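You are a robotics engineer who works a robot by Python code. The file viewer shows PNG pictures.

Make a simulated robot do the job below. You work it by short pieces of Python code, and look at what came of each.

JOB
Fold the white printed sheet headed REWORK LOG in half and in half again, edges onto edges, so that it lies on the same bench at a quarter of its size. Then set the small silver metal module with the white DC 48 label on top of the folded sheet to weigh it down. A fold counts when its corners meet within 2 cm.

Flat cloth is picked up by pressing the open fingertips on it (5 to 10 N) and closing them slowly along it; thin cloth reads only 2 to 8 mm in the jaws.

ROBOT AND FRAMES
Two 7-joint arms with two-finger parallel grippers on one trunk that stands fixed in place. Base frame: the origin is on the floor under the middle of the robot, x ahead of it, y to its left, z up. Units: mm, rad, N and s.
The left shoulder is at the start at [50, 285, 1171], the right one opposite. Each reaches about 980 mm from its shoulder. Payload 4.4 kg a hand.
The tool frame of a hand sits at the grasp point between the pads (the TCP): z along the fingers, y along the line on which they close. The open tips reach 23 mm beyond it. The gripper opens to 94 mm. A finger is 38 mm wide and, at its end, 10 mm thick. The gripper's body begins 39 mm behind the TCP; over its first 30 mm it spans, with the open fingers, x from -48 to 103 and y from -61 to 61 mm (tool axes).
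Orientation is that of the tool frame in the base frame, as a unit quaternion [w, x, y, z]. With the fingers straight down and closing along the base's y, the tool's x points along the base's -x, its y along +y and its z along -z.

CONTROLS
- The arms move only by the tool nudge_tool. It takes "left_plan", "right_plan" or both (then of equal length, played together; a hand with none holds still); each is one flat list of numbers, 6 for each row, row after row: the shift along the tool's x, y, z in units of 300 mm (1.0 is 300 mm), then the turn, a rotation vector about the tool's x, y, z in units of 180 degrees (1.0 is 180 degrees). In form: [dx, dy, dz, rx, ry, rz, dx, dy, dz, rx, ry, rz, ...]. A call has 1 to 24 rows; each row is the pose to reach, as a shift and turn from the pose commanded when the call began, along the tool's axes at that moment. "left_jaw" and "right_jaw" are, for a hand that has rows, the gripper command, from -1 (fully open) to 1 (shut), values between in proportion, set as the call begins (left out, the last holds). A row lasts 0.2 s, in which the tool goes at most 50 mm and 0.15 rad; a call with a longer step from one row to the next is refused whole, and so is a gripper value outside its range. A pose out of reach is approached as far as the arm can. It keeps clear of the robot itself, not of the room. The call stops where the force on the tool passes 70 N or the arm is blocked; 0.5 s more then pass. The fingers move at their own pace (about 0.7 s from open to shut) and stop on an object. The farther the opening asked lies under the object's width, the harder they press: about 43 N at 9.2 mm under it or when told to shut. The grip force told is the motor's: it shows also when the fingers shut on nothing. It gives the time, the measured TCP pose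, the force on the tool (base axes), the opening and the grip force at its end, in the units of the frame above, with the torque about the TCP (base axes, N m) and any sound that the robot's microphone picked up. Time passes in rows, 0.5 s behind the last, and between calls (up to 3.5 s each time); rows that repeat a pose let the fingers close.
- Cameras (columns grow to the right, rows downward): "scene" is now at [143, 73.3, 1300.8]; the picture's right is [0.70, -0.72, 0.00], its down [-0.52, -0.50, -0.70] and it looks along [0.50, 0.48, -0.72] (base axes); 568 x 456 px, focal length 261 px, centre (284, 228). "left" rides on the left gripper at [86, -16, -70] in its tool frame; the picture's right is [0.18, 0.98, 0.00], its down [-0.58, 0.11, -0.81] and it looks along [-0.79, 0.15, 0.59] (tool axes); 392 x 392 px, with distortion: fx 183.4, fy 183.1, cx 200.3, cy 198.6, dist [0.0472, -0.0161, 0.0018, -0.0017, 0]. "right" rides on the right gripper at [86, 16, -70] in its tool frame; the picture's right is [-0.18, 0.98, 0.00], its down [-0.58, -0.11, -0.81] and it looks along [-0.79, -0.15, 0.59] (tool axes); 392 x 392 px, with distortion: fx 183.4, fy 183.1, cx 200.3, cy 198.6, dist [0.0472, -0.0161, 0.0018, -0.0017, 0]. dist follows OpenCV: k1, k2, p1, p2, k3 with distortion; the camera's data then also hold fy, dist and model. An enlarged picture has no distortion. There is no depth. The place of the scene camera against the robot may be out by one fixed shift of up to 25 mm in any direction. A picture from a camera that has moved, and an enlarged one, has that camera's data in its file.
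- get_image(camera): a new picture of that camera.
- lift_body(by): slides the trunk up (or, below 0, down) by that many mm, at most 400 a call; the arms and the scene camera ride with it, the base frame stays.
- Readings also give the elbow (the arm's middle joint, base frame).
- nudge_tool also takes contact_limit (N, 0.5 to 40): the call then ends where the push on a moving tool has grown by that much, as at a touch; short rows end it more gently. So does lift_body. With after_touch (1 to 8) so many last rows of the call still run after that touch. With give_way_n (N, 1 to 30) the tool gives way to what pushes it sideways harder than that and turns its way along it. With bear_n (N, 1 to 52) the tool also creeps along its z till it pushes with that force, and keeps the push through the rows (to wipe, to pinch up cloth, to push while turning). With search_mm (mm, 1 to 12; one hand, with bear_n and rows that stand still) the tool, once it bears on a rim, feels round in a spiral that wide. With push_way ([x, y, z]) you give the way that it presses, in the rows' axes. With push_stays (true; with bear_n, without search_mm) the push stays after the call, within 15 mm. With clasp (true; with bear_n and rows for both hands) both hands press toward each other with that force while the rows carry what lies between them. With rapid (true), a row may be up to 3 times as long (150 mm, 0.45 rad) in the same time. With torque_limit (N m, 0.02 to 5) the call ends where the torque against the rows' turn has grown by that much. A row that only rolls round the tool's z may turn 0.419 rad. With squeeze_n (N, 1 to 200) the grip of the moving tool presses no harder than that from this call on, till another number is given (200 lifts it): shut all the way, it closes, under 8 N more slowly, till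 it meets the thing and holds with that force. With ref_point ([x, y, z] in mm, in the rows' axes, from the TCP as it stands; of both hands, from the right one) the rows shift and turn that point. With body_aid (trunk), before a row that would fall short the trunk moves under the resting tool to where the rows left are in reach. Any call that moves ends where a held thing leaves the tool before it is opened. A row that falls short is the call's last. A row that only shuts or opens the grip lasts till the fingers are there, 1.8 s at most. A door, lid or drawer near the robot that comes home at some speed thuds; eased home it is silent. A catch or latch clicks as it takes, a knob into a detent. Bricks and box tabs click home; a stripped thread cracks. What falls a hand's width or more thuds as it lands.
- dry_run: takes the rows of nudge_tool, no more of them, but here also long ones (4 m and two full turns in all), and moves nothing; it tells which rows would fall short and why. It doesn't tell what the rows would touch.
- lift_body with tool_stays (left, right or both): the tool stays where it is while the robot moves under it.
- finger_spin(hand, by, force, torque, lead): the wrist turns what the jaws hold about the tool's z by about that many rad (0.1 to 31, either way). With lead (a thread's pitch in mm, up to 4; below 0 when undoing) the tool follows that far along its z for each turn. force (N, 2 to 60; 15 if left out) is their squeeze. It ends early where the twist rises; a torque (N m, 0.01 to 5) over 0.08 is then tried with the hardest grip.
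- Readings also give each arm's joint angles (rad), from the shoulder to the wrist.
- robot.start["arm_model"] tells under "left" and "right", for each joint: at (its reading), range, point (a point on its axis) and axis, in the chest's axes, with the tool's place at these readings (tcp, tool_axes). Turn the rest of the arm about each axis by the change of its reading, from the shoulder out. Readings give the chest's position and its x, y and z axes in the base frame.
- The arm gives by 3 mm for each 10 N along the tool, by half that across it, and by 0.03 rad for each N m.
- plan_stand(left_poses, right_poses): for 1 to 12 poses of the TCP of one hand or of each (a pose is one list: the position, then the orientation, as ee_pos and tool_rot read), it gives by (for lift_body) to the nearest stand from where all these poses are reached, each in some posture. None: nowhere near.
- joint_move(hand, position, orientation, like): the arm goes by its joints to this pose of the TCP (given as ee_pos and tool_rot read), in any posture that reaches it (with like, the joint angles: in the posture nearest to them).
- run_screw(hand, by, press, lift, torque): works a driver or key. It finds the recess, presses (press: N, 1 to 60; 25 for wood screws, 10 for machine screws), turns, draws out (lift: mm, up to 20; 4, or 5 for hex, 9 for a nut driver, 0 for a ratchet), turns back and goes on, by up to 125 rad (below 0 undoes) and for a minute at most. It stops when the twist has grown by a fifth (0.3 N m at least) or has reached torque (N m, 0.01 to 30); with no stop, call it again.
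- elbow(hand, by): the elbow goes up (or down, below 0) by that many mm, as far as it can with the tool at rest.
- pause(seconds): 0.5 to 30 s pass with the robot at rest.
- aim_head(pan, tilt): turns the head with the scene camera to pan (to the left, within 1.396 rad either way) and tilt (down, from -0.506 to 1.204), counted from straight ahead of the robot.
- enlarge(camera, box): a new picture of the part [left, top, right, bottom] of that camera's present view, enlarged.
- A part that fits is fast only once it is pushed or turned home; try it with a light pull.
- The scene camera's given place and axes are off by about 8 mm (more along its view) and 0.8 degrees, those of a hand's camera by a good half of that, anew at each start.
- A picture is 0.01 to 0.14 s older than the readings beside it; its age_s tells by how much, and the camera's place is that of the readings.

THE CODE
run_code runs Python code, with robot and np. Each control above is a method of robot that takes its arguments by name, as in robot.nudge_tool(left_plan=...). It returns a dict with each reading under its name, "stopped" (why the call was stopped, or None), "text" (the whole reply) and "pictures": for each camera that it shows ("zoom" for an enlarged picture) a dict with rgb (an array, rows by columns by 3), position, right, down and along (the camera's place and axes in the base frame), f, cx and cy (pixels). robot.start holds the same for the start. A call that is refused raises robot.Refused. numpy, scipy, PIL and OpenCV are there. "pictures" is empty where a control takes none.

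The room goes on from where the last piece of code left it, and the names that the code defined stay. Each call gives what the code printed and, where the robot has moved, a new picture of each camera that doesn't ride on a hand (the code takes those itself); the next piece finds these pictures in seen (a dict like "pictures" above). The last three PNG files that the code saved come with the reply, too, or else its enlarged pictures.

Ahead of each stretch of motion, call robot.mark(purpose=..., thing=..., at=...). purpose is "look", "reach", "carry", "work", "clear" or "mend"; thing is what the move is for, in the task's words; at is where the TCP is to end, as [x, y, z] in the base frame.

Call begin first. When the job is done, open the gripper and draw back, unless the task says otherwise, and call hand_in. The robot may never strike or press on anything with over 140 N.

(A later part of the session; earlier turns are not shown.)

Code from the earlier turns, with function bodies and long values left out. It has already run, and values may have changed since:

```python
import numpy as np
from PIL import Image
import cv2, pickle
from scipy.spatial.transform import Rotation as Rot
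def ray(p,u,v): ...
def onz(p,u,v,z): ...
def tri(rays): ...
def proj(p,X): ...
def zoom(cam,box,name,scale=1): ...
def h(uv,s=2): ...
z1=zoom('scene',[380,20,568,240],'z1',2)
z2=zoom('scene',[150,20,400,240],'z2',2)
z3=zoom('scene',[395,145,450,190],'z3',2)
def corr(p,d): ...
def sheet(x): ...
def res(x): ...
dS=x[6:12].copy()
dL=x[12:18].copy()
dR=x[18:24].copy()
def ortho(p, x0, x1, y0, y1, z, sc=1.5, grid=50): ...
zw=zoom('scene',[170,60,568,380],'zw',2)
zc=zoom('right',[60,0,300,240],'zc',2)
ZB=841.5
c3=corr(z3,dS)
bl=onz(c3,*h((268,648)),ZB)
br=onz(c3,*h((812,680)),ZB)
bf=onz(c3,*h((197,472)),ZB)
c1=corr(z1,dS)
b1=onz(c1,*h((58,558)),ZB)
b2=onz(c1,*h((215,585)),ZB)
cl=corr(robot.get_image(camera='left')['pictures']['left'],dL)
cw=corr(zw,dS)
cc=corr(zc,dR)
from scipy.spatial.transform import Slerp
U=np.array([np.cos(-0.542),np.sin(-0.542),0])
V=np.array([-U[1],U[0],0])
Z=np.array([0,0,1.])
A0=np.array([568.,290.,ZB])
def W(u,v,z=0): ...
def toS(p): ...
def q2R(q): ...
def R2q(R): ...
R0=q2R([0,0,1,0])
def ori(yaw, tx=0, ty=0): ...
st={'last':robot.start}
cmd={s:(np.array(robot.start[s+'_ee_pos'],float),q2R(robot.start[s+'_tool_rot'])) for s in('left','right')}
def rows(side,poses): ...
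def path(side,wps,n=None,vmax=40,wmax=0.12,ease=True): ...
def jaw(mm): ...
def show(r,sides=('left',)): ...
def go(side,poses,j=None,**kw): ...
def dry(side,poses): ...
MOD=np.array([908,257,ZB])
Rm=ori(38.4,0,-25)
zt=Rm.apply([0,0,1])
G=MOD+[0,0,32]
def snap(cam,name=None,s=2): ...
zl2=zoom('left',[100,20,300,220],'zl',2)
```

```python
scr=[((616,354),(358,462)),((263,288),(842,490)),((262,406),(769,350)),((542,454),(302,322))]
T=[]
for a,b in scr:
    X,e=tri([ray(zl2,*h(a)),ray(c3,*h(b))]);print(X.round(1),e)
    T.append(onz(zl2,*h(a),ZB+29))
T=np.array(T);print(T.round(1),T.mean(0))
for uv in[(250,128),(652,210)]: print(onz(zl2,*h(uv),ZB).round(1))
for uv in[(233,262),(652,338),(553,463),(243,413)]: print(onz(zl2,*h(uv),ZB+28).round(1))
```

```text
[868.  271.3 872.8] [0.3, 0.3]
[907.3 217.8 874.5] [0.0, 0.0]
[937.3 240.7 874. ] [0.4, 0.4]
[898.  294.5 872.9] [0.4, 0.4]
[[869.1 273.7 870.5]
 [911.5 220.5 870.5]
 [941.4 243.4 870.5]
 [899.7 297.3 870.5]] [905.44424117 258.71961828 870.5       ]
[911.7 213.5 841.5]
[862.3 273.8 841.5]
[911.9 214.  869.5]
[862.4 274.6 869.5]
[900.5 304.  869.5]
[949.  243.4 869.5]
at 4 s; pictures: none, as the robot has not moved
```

```python
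Rm=ori(39.0,0,-25);zt=Rm.apply([0,0,1])
G=np.array([899.5,255,ZB+32.5])
r=go('left',path('left',[(G,Rm)],n=6))
r=go('left',[(G,Rm)],j=1,squeeze_n=22)
pl=snap('left','l')
```

```text
left t 5.1 stop None pos [900.3, 255.1, 874.9] uvz [302.7 141.5  33.4] F [0.4, 0.2, 0.7] T [0.04, 0.01, -0.02] open 93.6 0.1 elbow [461.3, 299.2, 1085.0] q [1.363, 0.084, -1.422, 0.36, 0.995, -1.187, 1.059] chest [-0.2, -0.4, 1168.6]
 err [0.8 0.1 0.9] [0.05 0.01 0.15]
left t 6.0 stop None pos [900.4, 255.2, 874.8] uvz [302.7 141.7  33.3] F [0.4, 0.2, -0.4] T [0.03, 0.03, 0.02] open 79.7 20.5 elbow [463.8, 300.0, 1083.2] q [1.363, 0.084, -1.422, 0.36, 0.993, -1.187, 1.059] chest [-0.2, -0.2, 1168.6]
 err [0.9 0.2 0.8] [0.05 0.01 0.15]
at 6 s; pictures: scene, l.png
```

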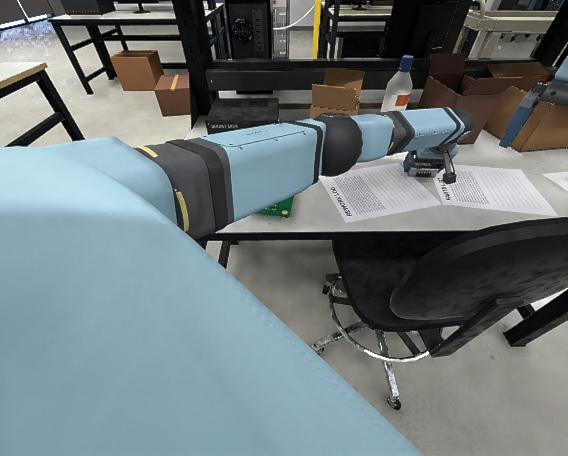

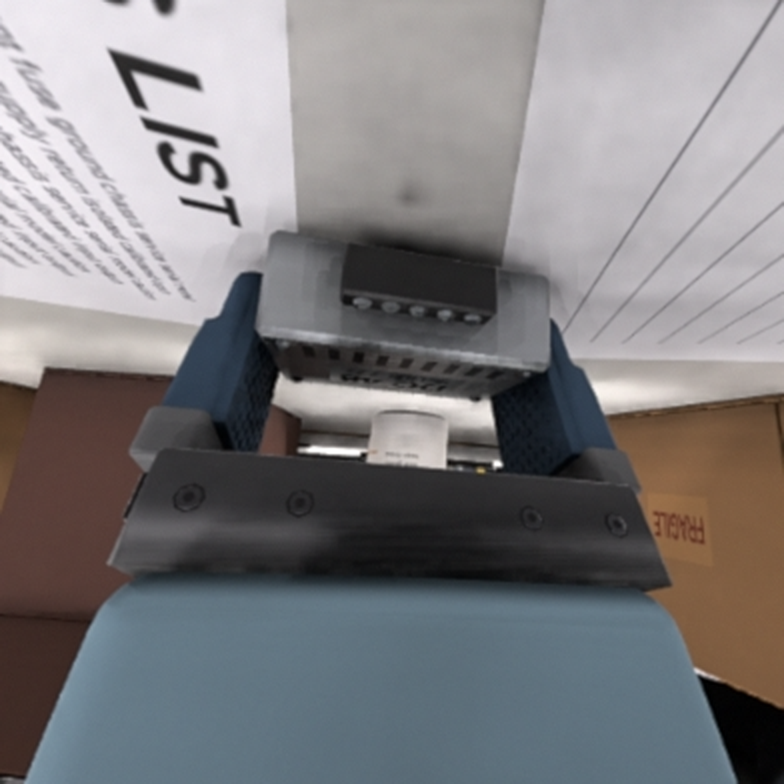

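```python
PK=np.array([882,147,ZB+32.5])
robot.mark(purpose='carry',thing='DC 48 module, off the sheet to be folded',at=PK.tolist())
r=go('left',path('left',[(G+[-3,-8,24],Rm),(PK+[2,18,24],Rm),(PK+[0,0,5],Rm)],vmax=26))
r=go('left',[(PK+[0,0,2],Rm),(PK+[0,0,-1],Rm),(PK+[0,0,-3],Rm)],contact_limit=3)
pl=snap('left','l')
```

```text
left t 8.1 stop None pos [883.3, 147.3, 880.0] uvz [343.7  40.4  38.5] F [-0.2, -0.1, -0.7] T [-0.03, -0.02, 0.0] open 79.7 19.8 elbow [458.9, 244.6, 1084.4] q [1.36, -0.052, -1.403, 0.358, 0.925, -1.25, 1.185] chest [-0.1, -0.2, 1168.6]
 err [1.3 0.3 1. ] [0.05 0.01 0.15]
time_s: 9.2
left_ee_pos: [884.3, 147.2, 875.6]
left_tool_rot: [0.204, -0.327, 0.92, 0.073]
left_force: [-1.0, 0.1, -0.1]
left_torque: [0.03, 0.04, 0.01]
left_opening: 79.7
left_finger_force: 19.6
left_joint angles: [1.356, -0.061, -1.4, 0.339, 0.922, -1.239, 1.178]
left_elbow: [460.3, 239.1, 1083.3]
right_ee_pos: [562.0, 37.4, 1151.5]
right_tool_rot: [0.001, 0.0, 1.0, 0.0]
right_force: [0.9, -0.3, -0.4]
right_torque: [0.02, 0.0, 0.02]
right_opening: 93.9
right_finger_force: 0.1
right_joint angles: [1.609, 0.157, -1.269, 1.517, -1.548, 1.88, -1.773]
right_elbow: [469.4, -333.3, 1191.2]
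left joints allow a turn about the tool's z of: [4.189, -1.745]
trunk travel left (down, up): [-248.0, 315.0]
chest position: [-0.2, -0.3, 1168.5]
chest axes: [[1.0, 0.0, 0.0], [0.0, 1.0, 0.0001], [0.0, -0.0001, 1.0]]
head pan, tilt: [0.77, 0.801]
stopped in row 3 (left hand): the force on the tool changed by as much as was asked; the commanded pose now lies on the row's line, as far along as the tool got
at 9 s; pictures: scene, l.png
```

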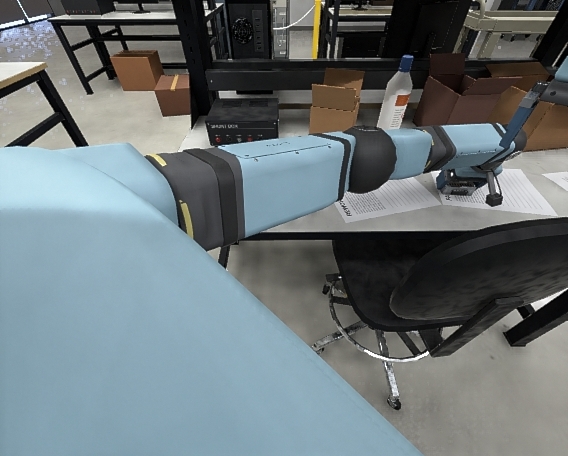

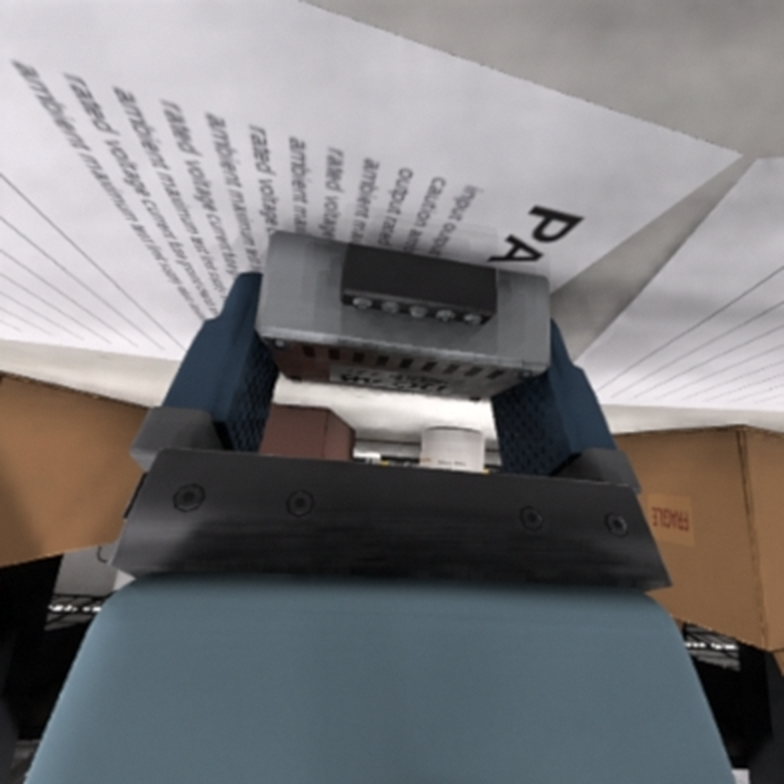

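```python
p0=cmd['left'][0].copy();PKm=p0.copy()
robot.mark(purpose='clear',thing='DC 48 module',at=(p0+[-10,-5,42]).tolist())
r=go('left',[(p0,Rm)],j=-1)
Rp=ori(59)
robot.mark(purpose='reach',thing='REWORK LOG sheet, middle of its far edge',at=W(254,107,23).tolist())
r=go('left',path('left',[(p0+[-12,-6,44],Rm),(W(275,85,85),ori(51,0,-10)),(W(254,107,70),Rp)],vmax=32,wmax=0.1))
pl=snap('left','l')
Image.fromarray(ortho(pl,700,1000,80,420,ZB,2.5,50)).save('o.png')
```

```text
left t 9.8 stop None pos [884.2, 147.2, 876.1] uvz [344.5  40.8  34.6] F [0.2, 1.2, -0.5] T [0.02, 0.03, 0.0] open 93.6 0.0 elbow [460.3, 239.1, 1083.3] q [1.356, -0.061, -1.4, 0.34, 0.922, -1.241, 1.178] chest [-0.2, -0.2, 1168.6]
 err [-0.1  0.   0.5] [0.05 0.01 0.15]
left t 12.3 stop None pos [839.4, 250.1, 911.2] uvz [253.1 105.8  69.7] F [0.6, -0.5, 1.1] T [0.0, -0.02, 0.0] open 93.6 0.1 elbow [456.8, 356.9, 1083.4] q [1.349, 0.222, -1.192, 0.586, 1.18, -1.566, 1.353] chest [0.2, 0.1, 1166.3]
 err [-1.4 -0.5 -0.3] [-0.14 -0.21 -0.08]
at 12 s; pictures: scene, l.png, o.png
```

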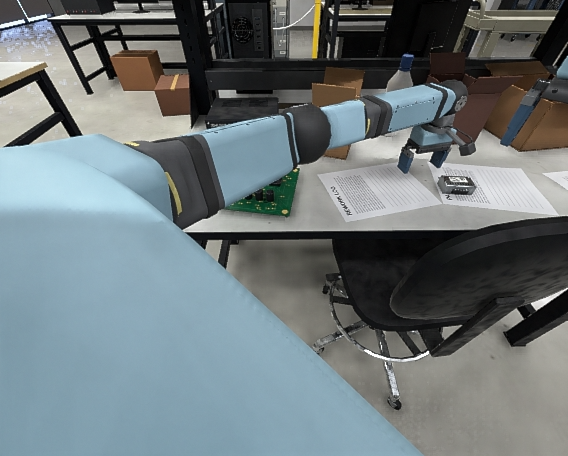

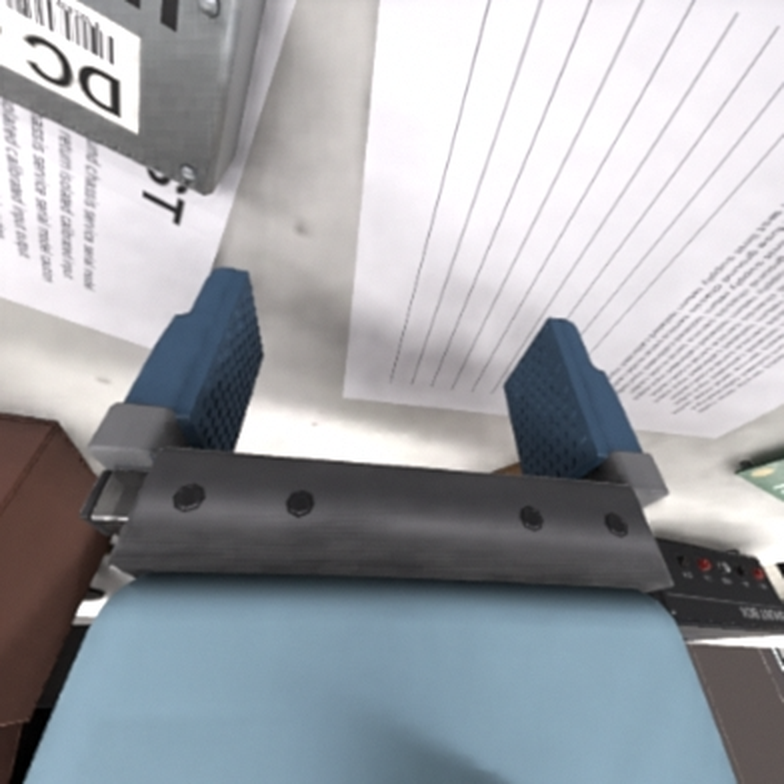

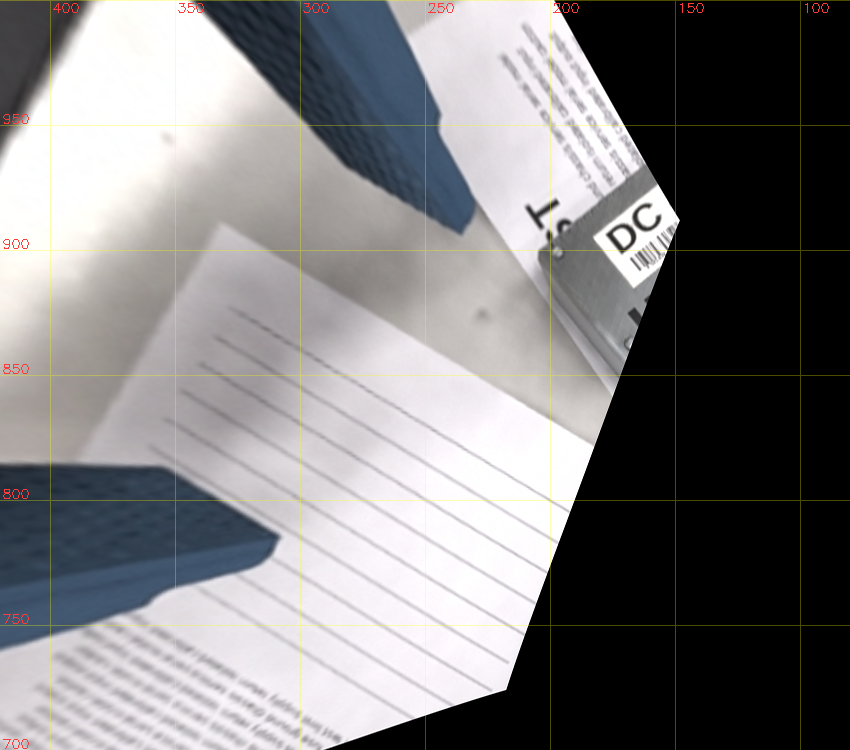

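```python
r=go('left',path('left',[(W(250,107,30),Rp)],n=5),j=jaw(52))
r=go('left',[(W(250,107,z),Rp) for z in (27,24,21,18)],contact_limit=4)
pl=snap('left','l')
zl3=zoom('left',[130,80,290,240],'zl',2)
```

```text
left t 13.7 stop None pos [837.0, 251.4, 872.3] uvz [250.4 105.7  30.8] F [-0.1, -0.3, 0.6] T [0.0, -0.02, 0.0] open 63.7 0.1 elbow [452.6, 357.6, 1063.6] q [1.302, 0.215, -1.187, 0.562, 1.161, -1.517, 1.339] chest [0.2, 0.2, 1166.4]
 err [-0.4 -1.3  0.8] [-0.1  -0.06 -0.08]
time_s: 15.5
left_ee_pos: [837.0, 252.5, 863.6]
left_tool_rot: [0.0, -0.493, 0.87, 0.0]
left_force: [0.3, -0.4, 0.7]
left_torque: [-0.01, 0.01, -0.01]
left_opening: 52.0
left_finger_force: 0.0
left_joint angles: [1.293, 0.208, -1.183, 0.548, 1.154, -1.506, 1.332]
left_elbow: [450.7, 354.3, 1063.9]
right_ee_pos: [561.9, 37.3, 1151.6]
right_tool_rot: [0.001, 0.0, 1.0, 0.0]
right_force: [-0.7, -0.1, 0.4]
right_torque: [0.02, -0.02, 0.0]
right_opening: 93.9
right_finger_force: 0.1
right_joint angles: [1.611, 0.157, -1.267, 1.513, -1.546, 1.881, -1.773]
right_elbow: [467.8, -334.3, 1188.7]
left joints allow a turn about the tool's z of: [4.363, -1.745]
trunk travel left (down, up): [-246.0, 317.0]
chest position: [0.1, 0.1, 1166.3]
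chest axes: [[1.0, 0.0, 0.0002], [0.0, 1.0, 0.0001], [-0.0002, -0.0001, 1.0]]
head pan, tilt: [0.77, 0.801]
stopped in row 4 (left hand): the force on the tool changed by as much as was asked; the commanded pose now lies on the row's line, as far along as the tool got
at 15 s; pictures: scene, l.png, zl.png
```

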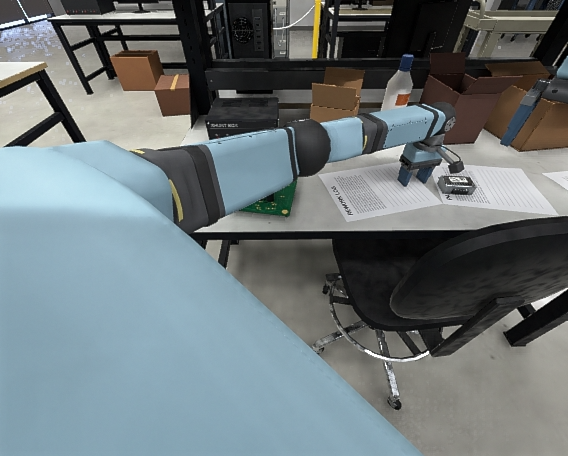

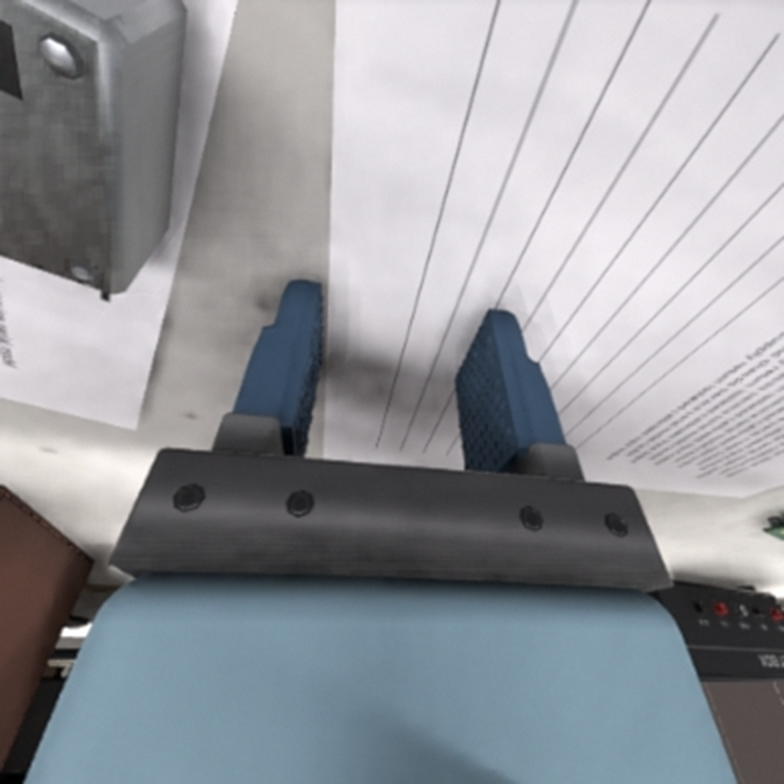

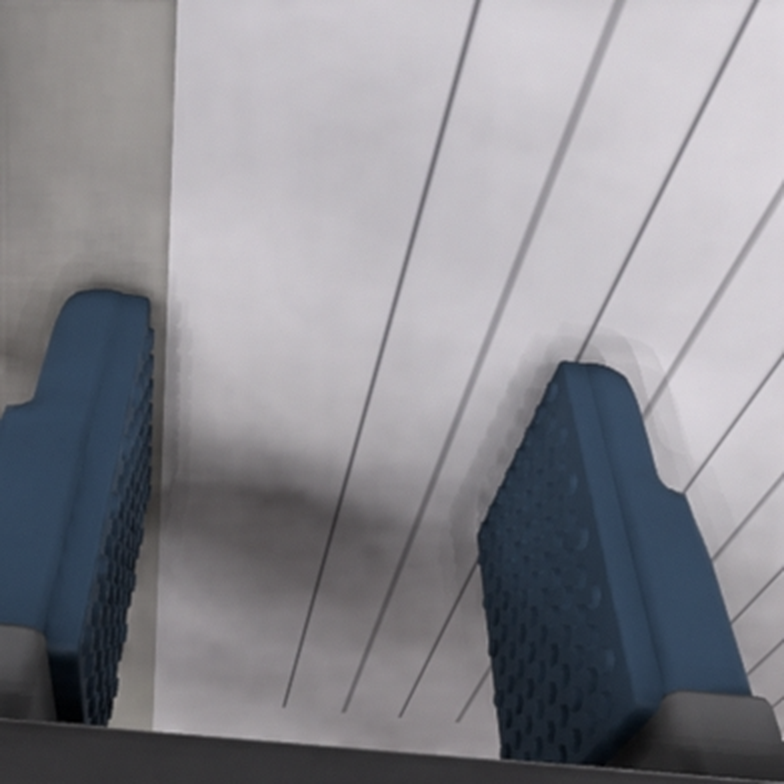

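```python
robot.mark(purpose='work',thing='REWORK LOG sheet: pinch up the far edge',at=W(226,107,22).tolist())
p0,Ra=cmd['left']
r=go('left',[(p0,Ra)]*4,bear_n=7)
print(np.array(r['left_torque'])@V, np.array(r['left_torque'])@U)
zl3=zoom('left',[130,80,290,240],'zl',2)
```

```text
time_s: 16.4
left_ee_pos: [836.9, 252.4, 863.5]
left_tool_rot: [-0.001, -0.493, 0.87, 0.001]
left_force: [0.9, 0.5, 5.9]
left_mean force: [-0.07, 0.0, 5.68]
left_torque: [0.08, 0.16, 0.0]
left_opening: 52.0
left_finger_force: 0.1
left_joint angles: [1.295, 0.202, -1.183, 0.539, 1.152, -1.506, 1.328]
left_elbow: [451.1, 350.2, 1059.8]
right_ee_pos: [563.3, 37.7, 1150.8]
right_tool_rot: [0.001, 0.0, 1.0, 0.0]
right_force: [-0.5, -0.4, -0.4]
right_mean force: [-0.15, 0.18, 0.38]
right_torque: [0.01, -0.01, 0.01]
right_opening: 93.9
right_finger_force: 0.0
right_joint angles: [1.611, 0.157, -1.267, 1.515, -1.546, 1.881, -1.773]
right_elbow: [467.8, -334.3, 1188.7]
left joints allow a turn about the tool's z of: [4.363, -1.745]
trunk travel left (down, up): [-246.0, 317.0]
chest position: [-0.3, -0.7, 1166.7]
chest axes: [[1.0, 0.0, 0.0009], [0.0, 1.0, 0.0003], [-0.0009, -0.0003, 1.0]]
head pan, tilt: [0.77, 0.801]
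0.17833662151192575 -0.014001765164154899
at 16 s; pictures: scene, zl.png
```

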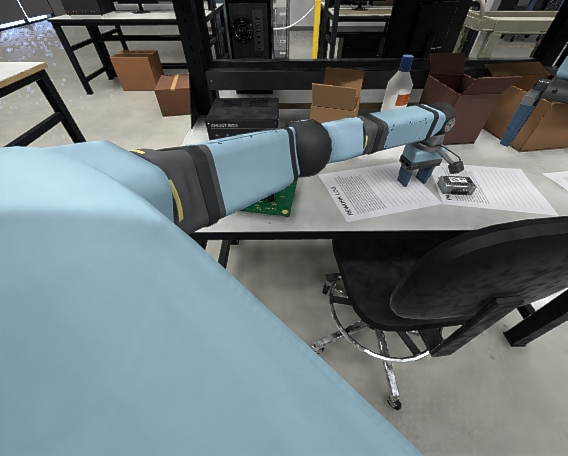

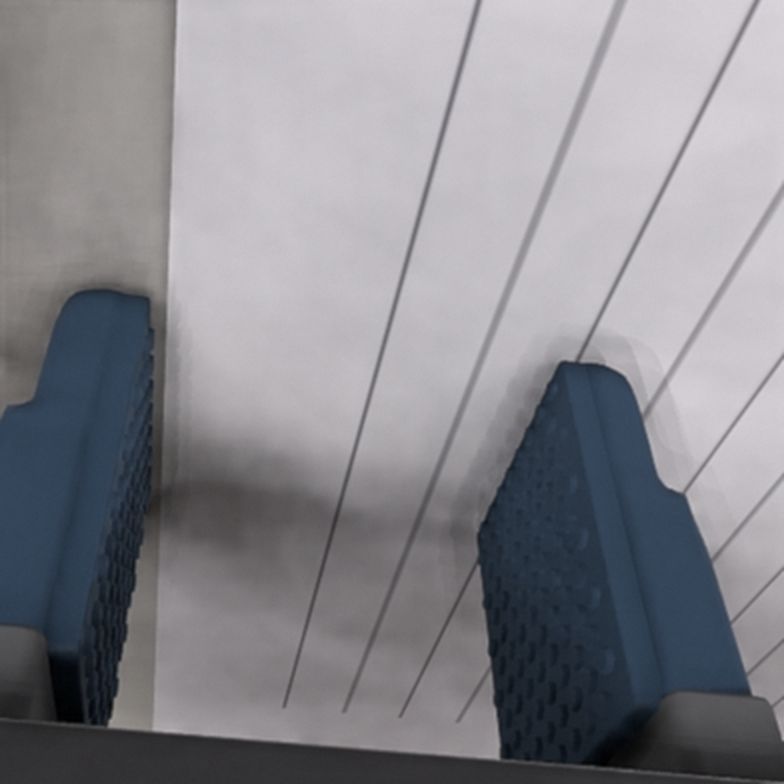

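```python
def rel(side,steps,j=None,**kw):
    p0,Ra=cmd[side]
    return go(side,[(p0+np.array(dp,float),Rot.from_rotvec(np.radians(np.array(rv,float)))*Ra) for dp,rv in steps],j,**kw)
def brief(r,s='left'):
    T=np.array(r[s+'_torque']);F=np.array(r.get(s+'_mean force',r[s+'_force']))
    print('>> uvz',toS(r[s+'_ee_pos']).round(1),'F uvz',np.round([F@U,F@V,F[2]],2),'T uvz',np.round([T@U,T@V,T[2]],3),'open',r[s+'_opening'],r[s+'_finger_force'],'stop',r['stopped'])
import io,contextlib
def quiet(f,*a,**k):
    with contextlib.redirect_stdout(io.StringIO()): r=f(*a,**k)
    brief(r,a[0]);return r
th=1.2
r=quiet(rel,'left',[(U*0.023*th*17.45-Z*0.5,V*th)]*3,bear_n=7)
print(np.degrees((q2R(r['left_tool_rot'])*Rp.inv()).as_rotvec())@np.array([U,V,Z]).T)
```

```text
>> uvz [249.9 106.5  21.7] F uvz [ 0.15 -0.03  6.71] T uvz [-0.11   0.027 -0.03 ] open 52.0 0.1 stop None
[-0.00482435  0.9238577   0.07756284]
at 17 s; pictures: scene
```

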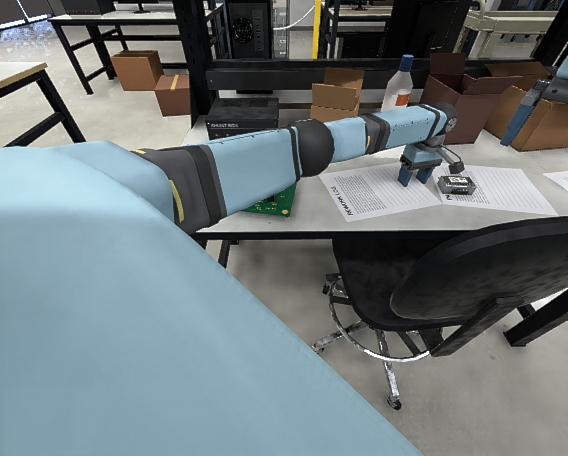

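```python
r=quiet(rel,'left',[(-U*4.5,V*0.3),(-U*9,V*0.6),(-U*9,V*0.6)],jaw(34),bear_n=7)
pl=snap('left','l')
zs2=zoom('scene',[370,140,470,220],'zs',2)
```

```text
>> uvz [242.6 106.6  22.5] F uvz [4.2 0.2 8.8] T uvz [-0.091 -0.043  0.07 ] open 33.7 4.5 stop None
at 19 s; pictures: scene, l.png, zs.png
```

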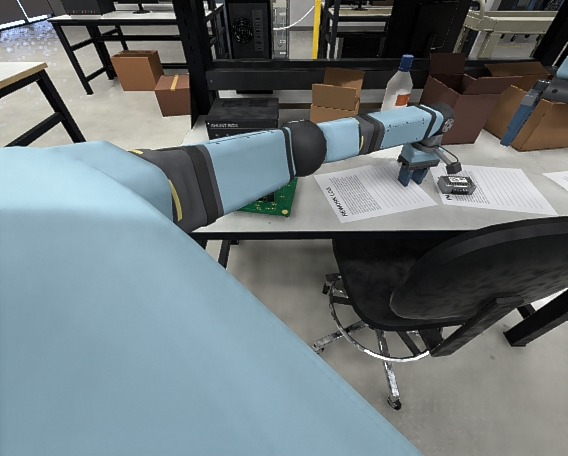

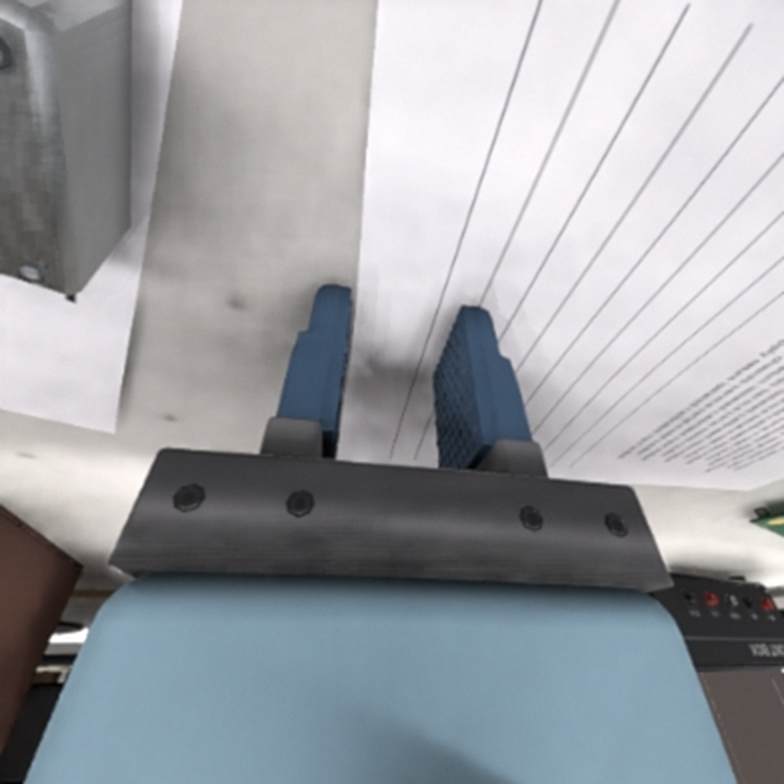

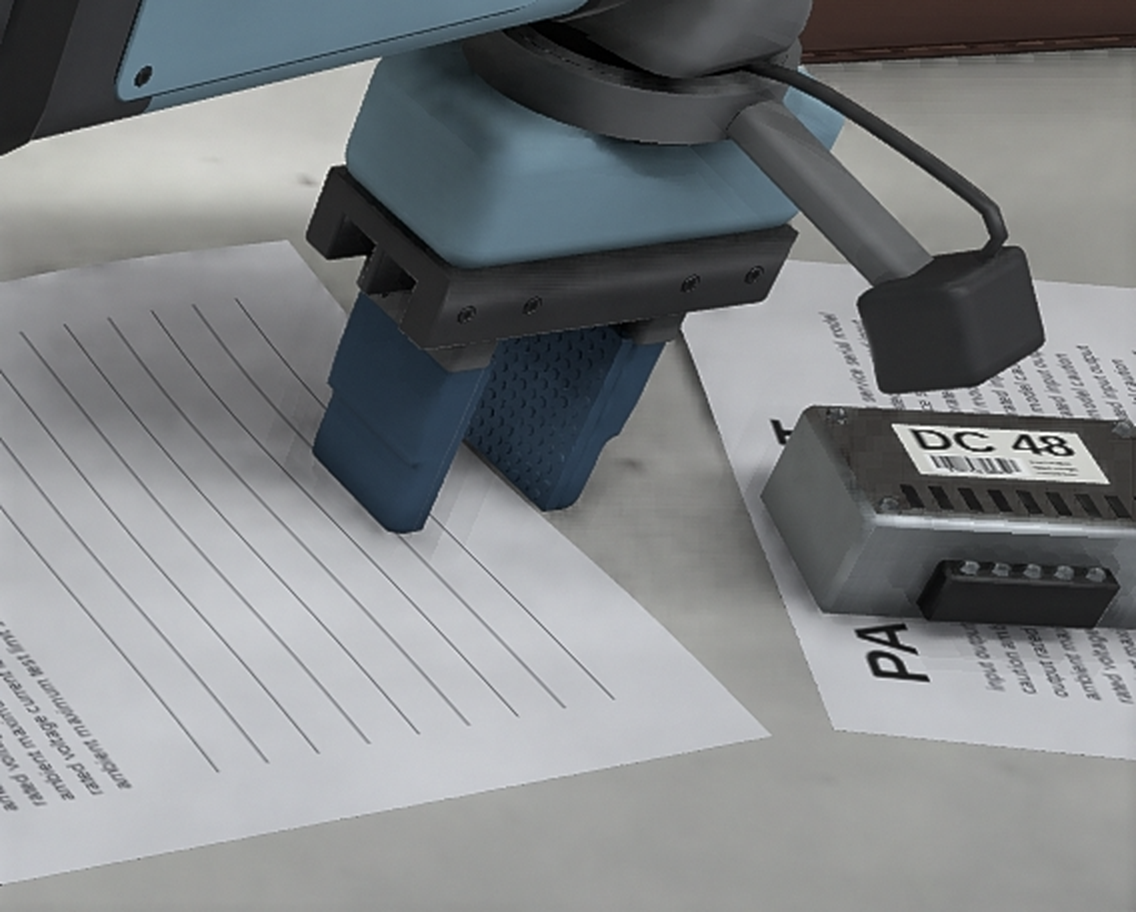

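```python
zs2=zoom('scene',[305,135,465,245],'zs',2)
zl3=zoom('left',[130,80,290,240],'zl',2)
zl4=zoom('left',[232,130,392,290],'zl2',2)
```

```text
at 19 s; pictures: zs.png, zl.png, zl2.png
```

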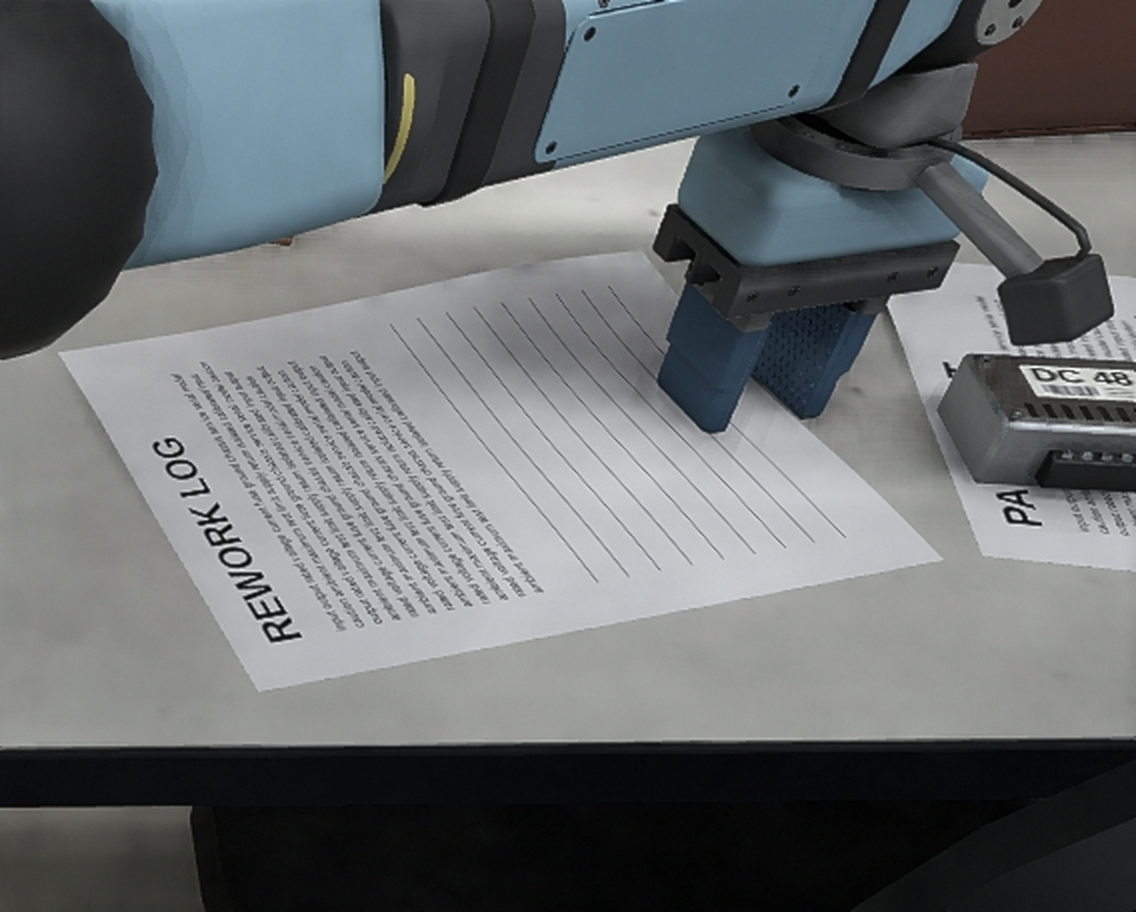

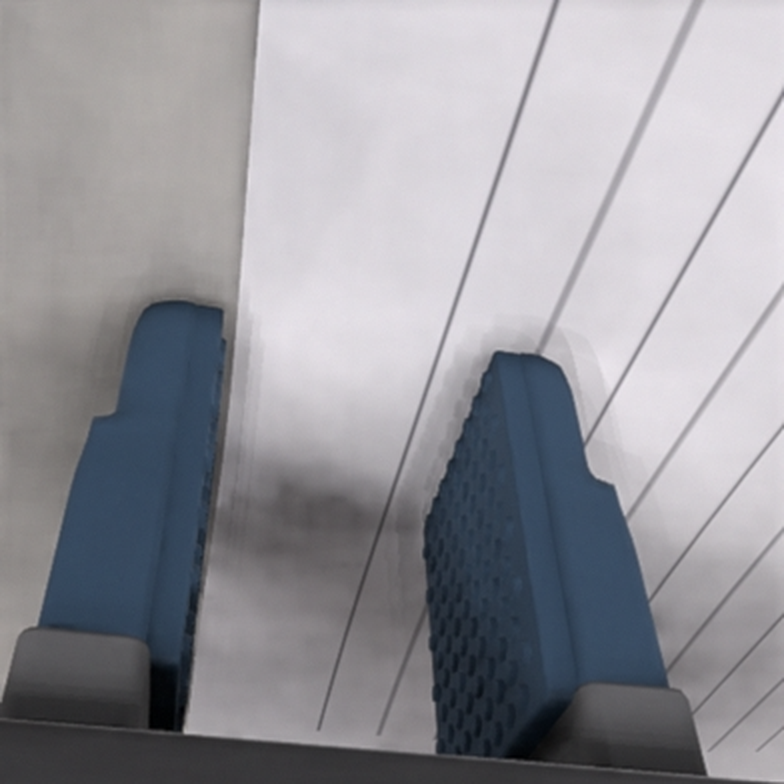

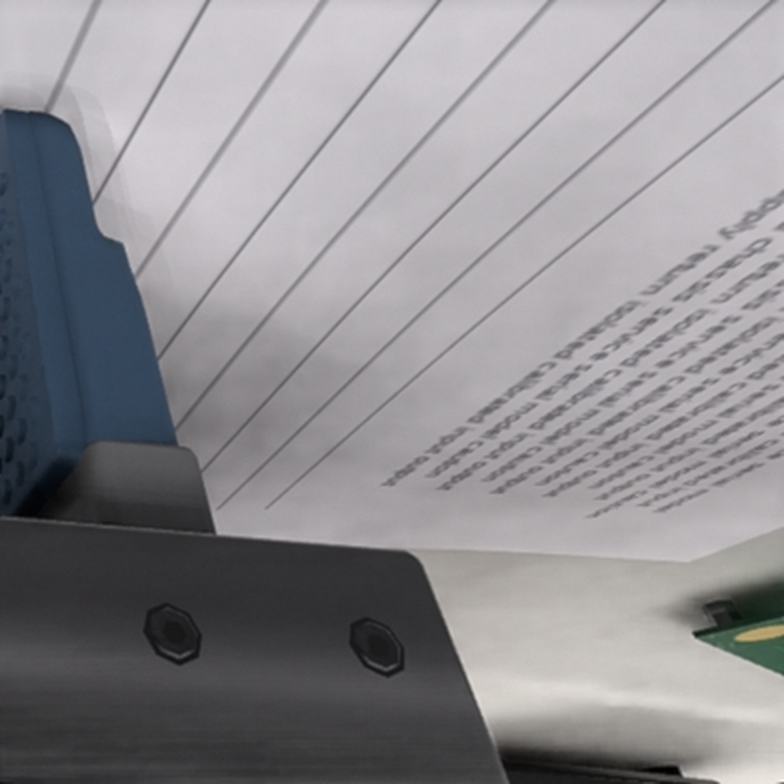

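```python
def orthoS(p,u0,u1,v0,v1,z=0,sc=2.5,grid=50):
    # picture: right=+u, up=+v
    Wd=int((u1-u0)*sc);H=int((v1-v0)*sc)
    uu,vv=np.meshgrid(u0+(np.arange(Wd)+.5)/sc,v1-(np.arange(H)+.5)/sc)
    Pn=A0+uu[...,None]*U+vv[...,None]*V+z*Z-p['position']
    a=Pn@p['right'];b=Pn@p['down'];c=Pn@p['along'];c=np.where(c<1,1e-3,c);a=a/c;b=b/c
    if p.get('dist') is not None:
        k1,k2,p1,p2,_=p['dist'];r2=np.minimum(a*a+b*b,4);f=1+k1*r2+k2*r2*r2
        a,b=a*f+2*p1*a*b+p2*(r2+2*a*a),b*f+p1*(r2+2*b*b)+2*p2*a*b
    im=cv2.remap(np.ascontiguousarray(p['rgb']),(p['cx']+p['f']*a).astype('f4'),(p['cy']+p.get('fy',p['f'])*b).astype('f4'),cv2.INTER_CUBIC)
    if grid:
      ov=im.copy()
      for g in range(int(np.ceil(u0/grid))*grid,int(u1)+1,grid):
        c_=int((g-u0)*sc);cv2.line(ov,(c_,0),(c_,H),(255,200,0),1)
        for q in(im,ov):cv2.putText(q,str(g),(c_+2,12),0,.45,(255,40,40),1)
      for g in range(int(np.ceil(v0/grid))*grid,int(v1)+1,grid):
        r_=int((v1-g)*sc);cv2.line(ov,(0,r_),(Wd,r_),(255,200,0),1)
        for q in(im,ov):cv2.putText(q,str(g),(2,r_-2),0,.45,(255,40,40),1)
      im=cv2.addWeighted(im,.7,ov,.3,0)
    return im
Image.fromarray(orthoS(corr(zs2,dS),-80,340,-80,260)).save('o.png')
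zs4=zoom('scene',[355,150,415,185],'zs',2)
zr=zoom('right',[232,40,392,200],'zr',2)
```

```text
at 19 s; pictures: o.png, zs.png, zr.png
```

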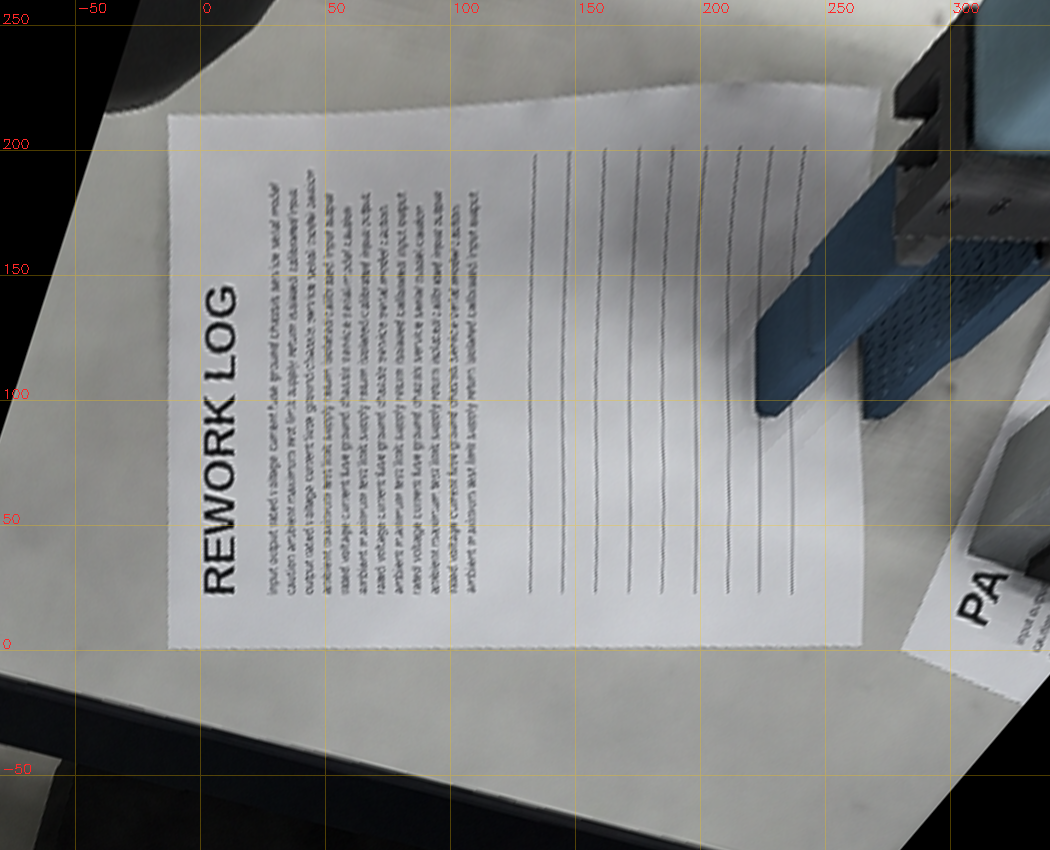

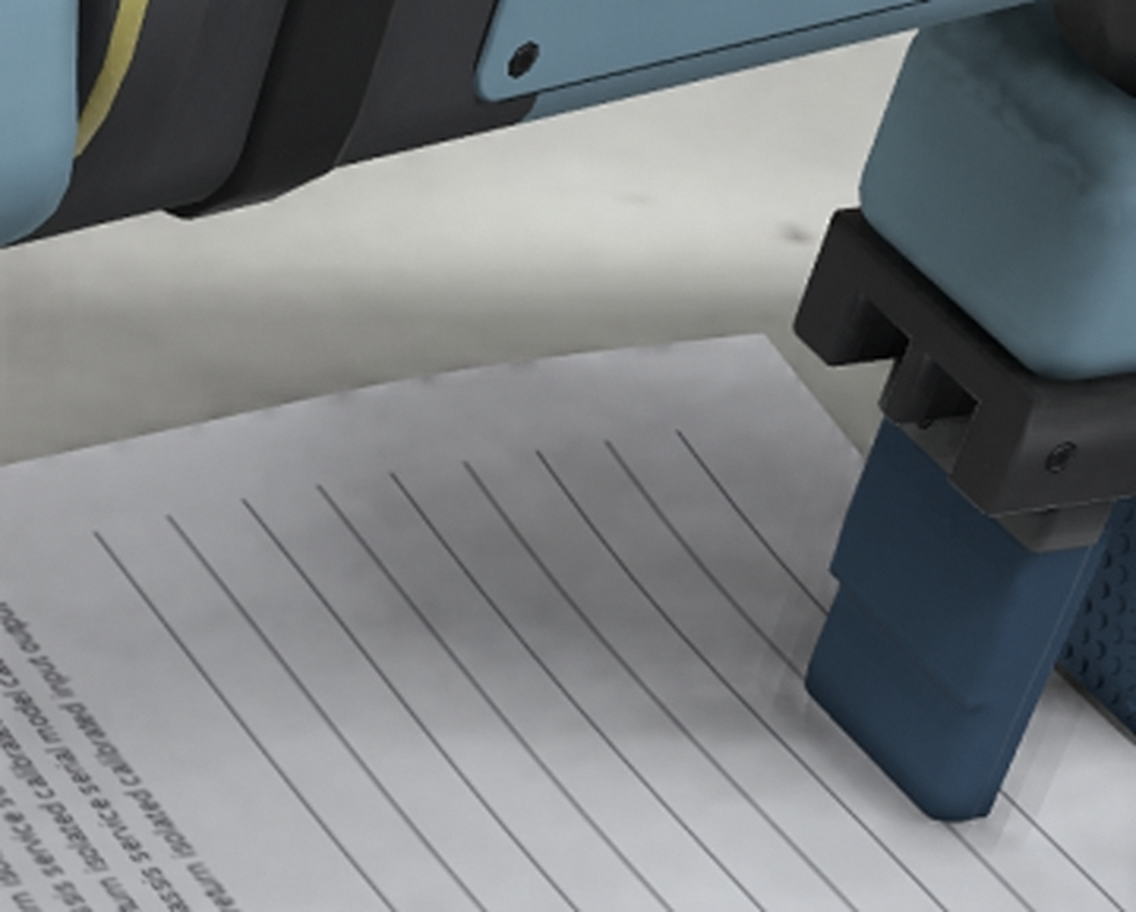

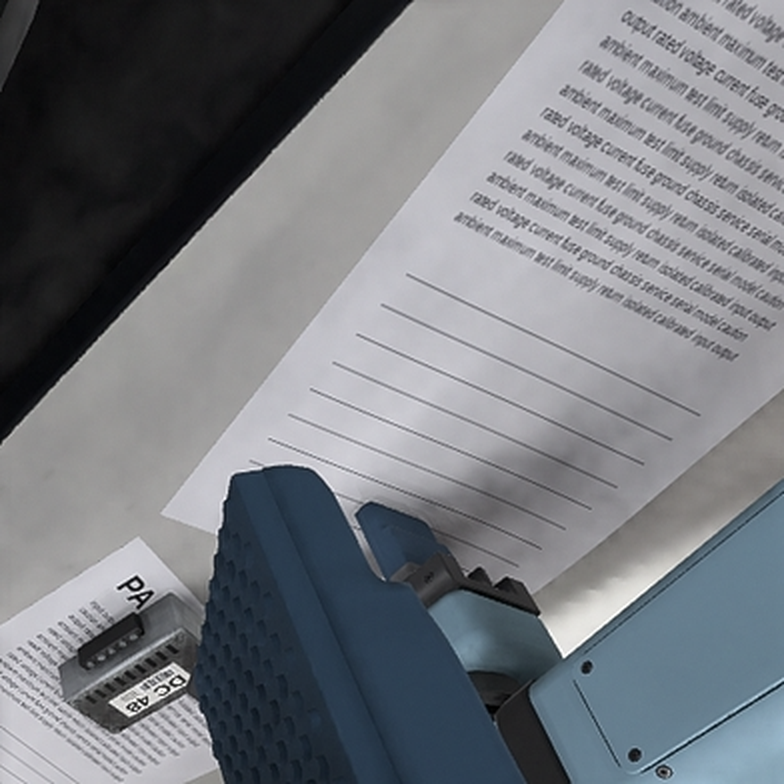

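```python
robot.mark(purpose='mend',thing='REWORK LOG sheet: new pinch across its middle line',at=W(120,107,22).tolist())
r=go('left',[(W(242,107,30),Rp),(W(238,107,40),Rp)])
r=go('left',path('left',[(W(190,107,48),Rp),(W(120,107,38),Rp)],vmax=30),j=-1)
pl=snap('left','l')
Image.fromarray(orthoS(pl,-50,300,0,240,-1,3)).save('o.png')
zs2=zoom('scene',[305,135,465,245],'zs',2)
```

```text
time_s: 19.4
left_ee_pos: [830.1, 257.8, 863.2]
left_tool_rot: [-0.006, -0.492, 0.87, 0.011]
left_force: [1.0, -0.5, 1.4]
left_torque: [-0.03, 0.03, 0.03]
left_opening: 33.8
left_finger_force: 0.4
left_joint angles: [1.288, 0.225, -1.183, 0.579, 1.147, -1.532, 1.344]
left_elbow: [448.9, 360.7, 1056.4]
right_ee_pos: [563.1, 36.2, 1151.4]
right_tool_rot: [0.001, 0.0, 1.0, 0.0]
right_force: [0.2, 0.0, -0.8]
right_torque: [0.01, -0.03, 0.0]
right_opening: 93.9
right_finger_force: 0.1
right_joint angles: [1.613, 0.157, -1.267, 1.513, -1.546, 1.883, -1.773]
right_elbow: [467.8, -334.3, 1188.7]
left joints allow a turn about the tool's z of: [4.363, -1.745]
trunk travel left (down, up): [-246.0, 318.0]
chest position: [-0.8, 0.2, 1166.0]
chest axes: [[1.0, 0.0001, 0.0002], [-0.0001, 1.0, 0.0003], [-0.0002, -0.0003, 1.0]]
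head pan, tilt: [0.77, 0.801]
stopped in row 1 (left hand): the held thing left the tool; the commanded pose is now the measured one
left t 21.4 stop None pos [725.3, 319.2, 880.2] uvz [119.7 106.2  38.7] F [-0.5, -0.6, 0.4] T [-0.02, 0.01, 0.01] open 94.4 0.1 elbow [374.2, 512.9, 1028.9] q [1.143, 0.614, -1.134, 1.253, 1.185, -1.621, 1.581] chest [0.2, 1.2, 1167.2]
 err [-0.7 -0.6  0.7] [-0.04 -0.16  0.08]
at 21 s; pictures: scene, l.png, o.png, zs.png
```

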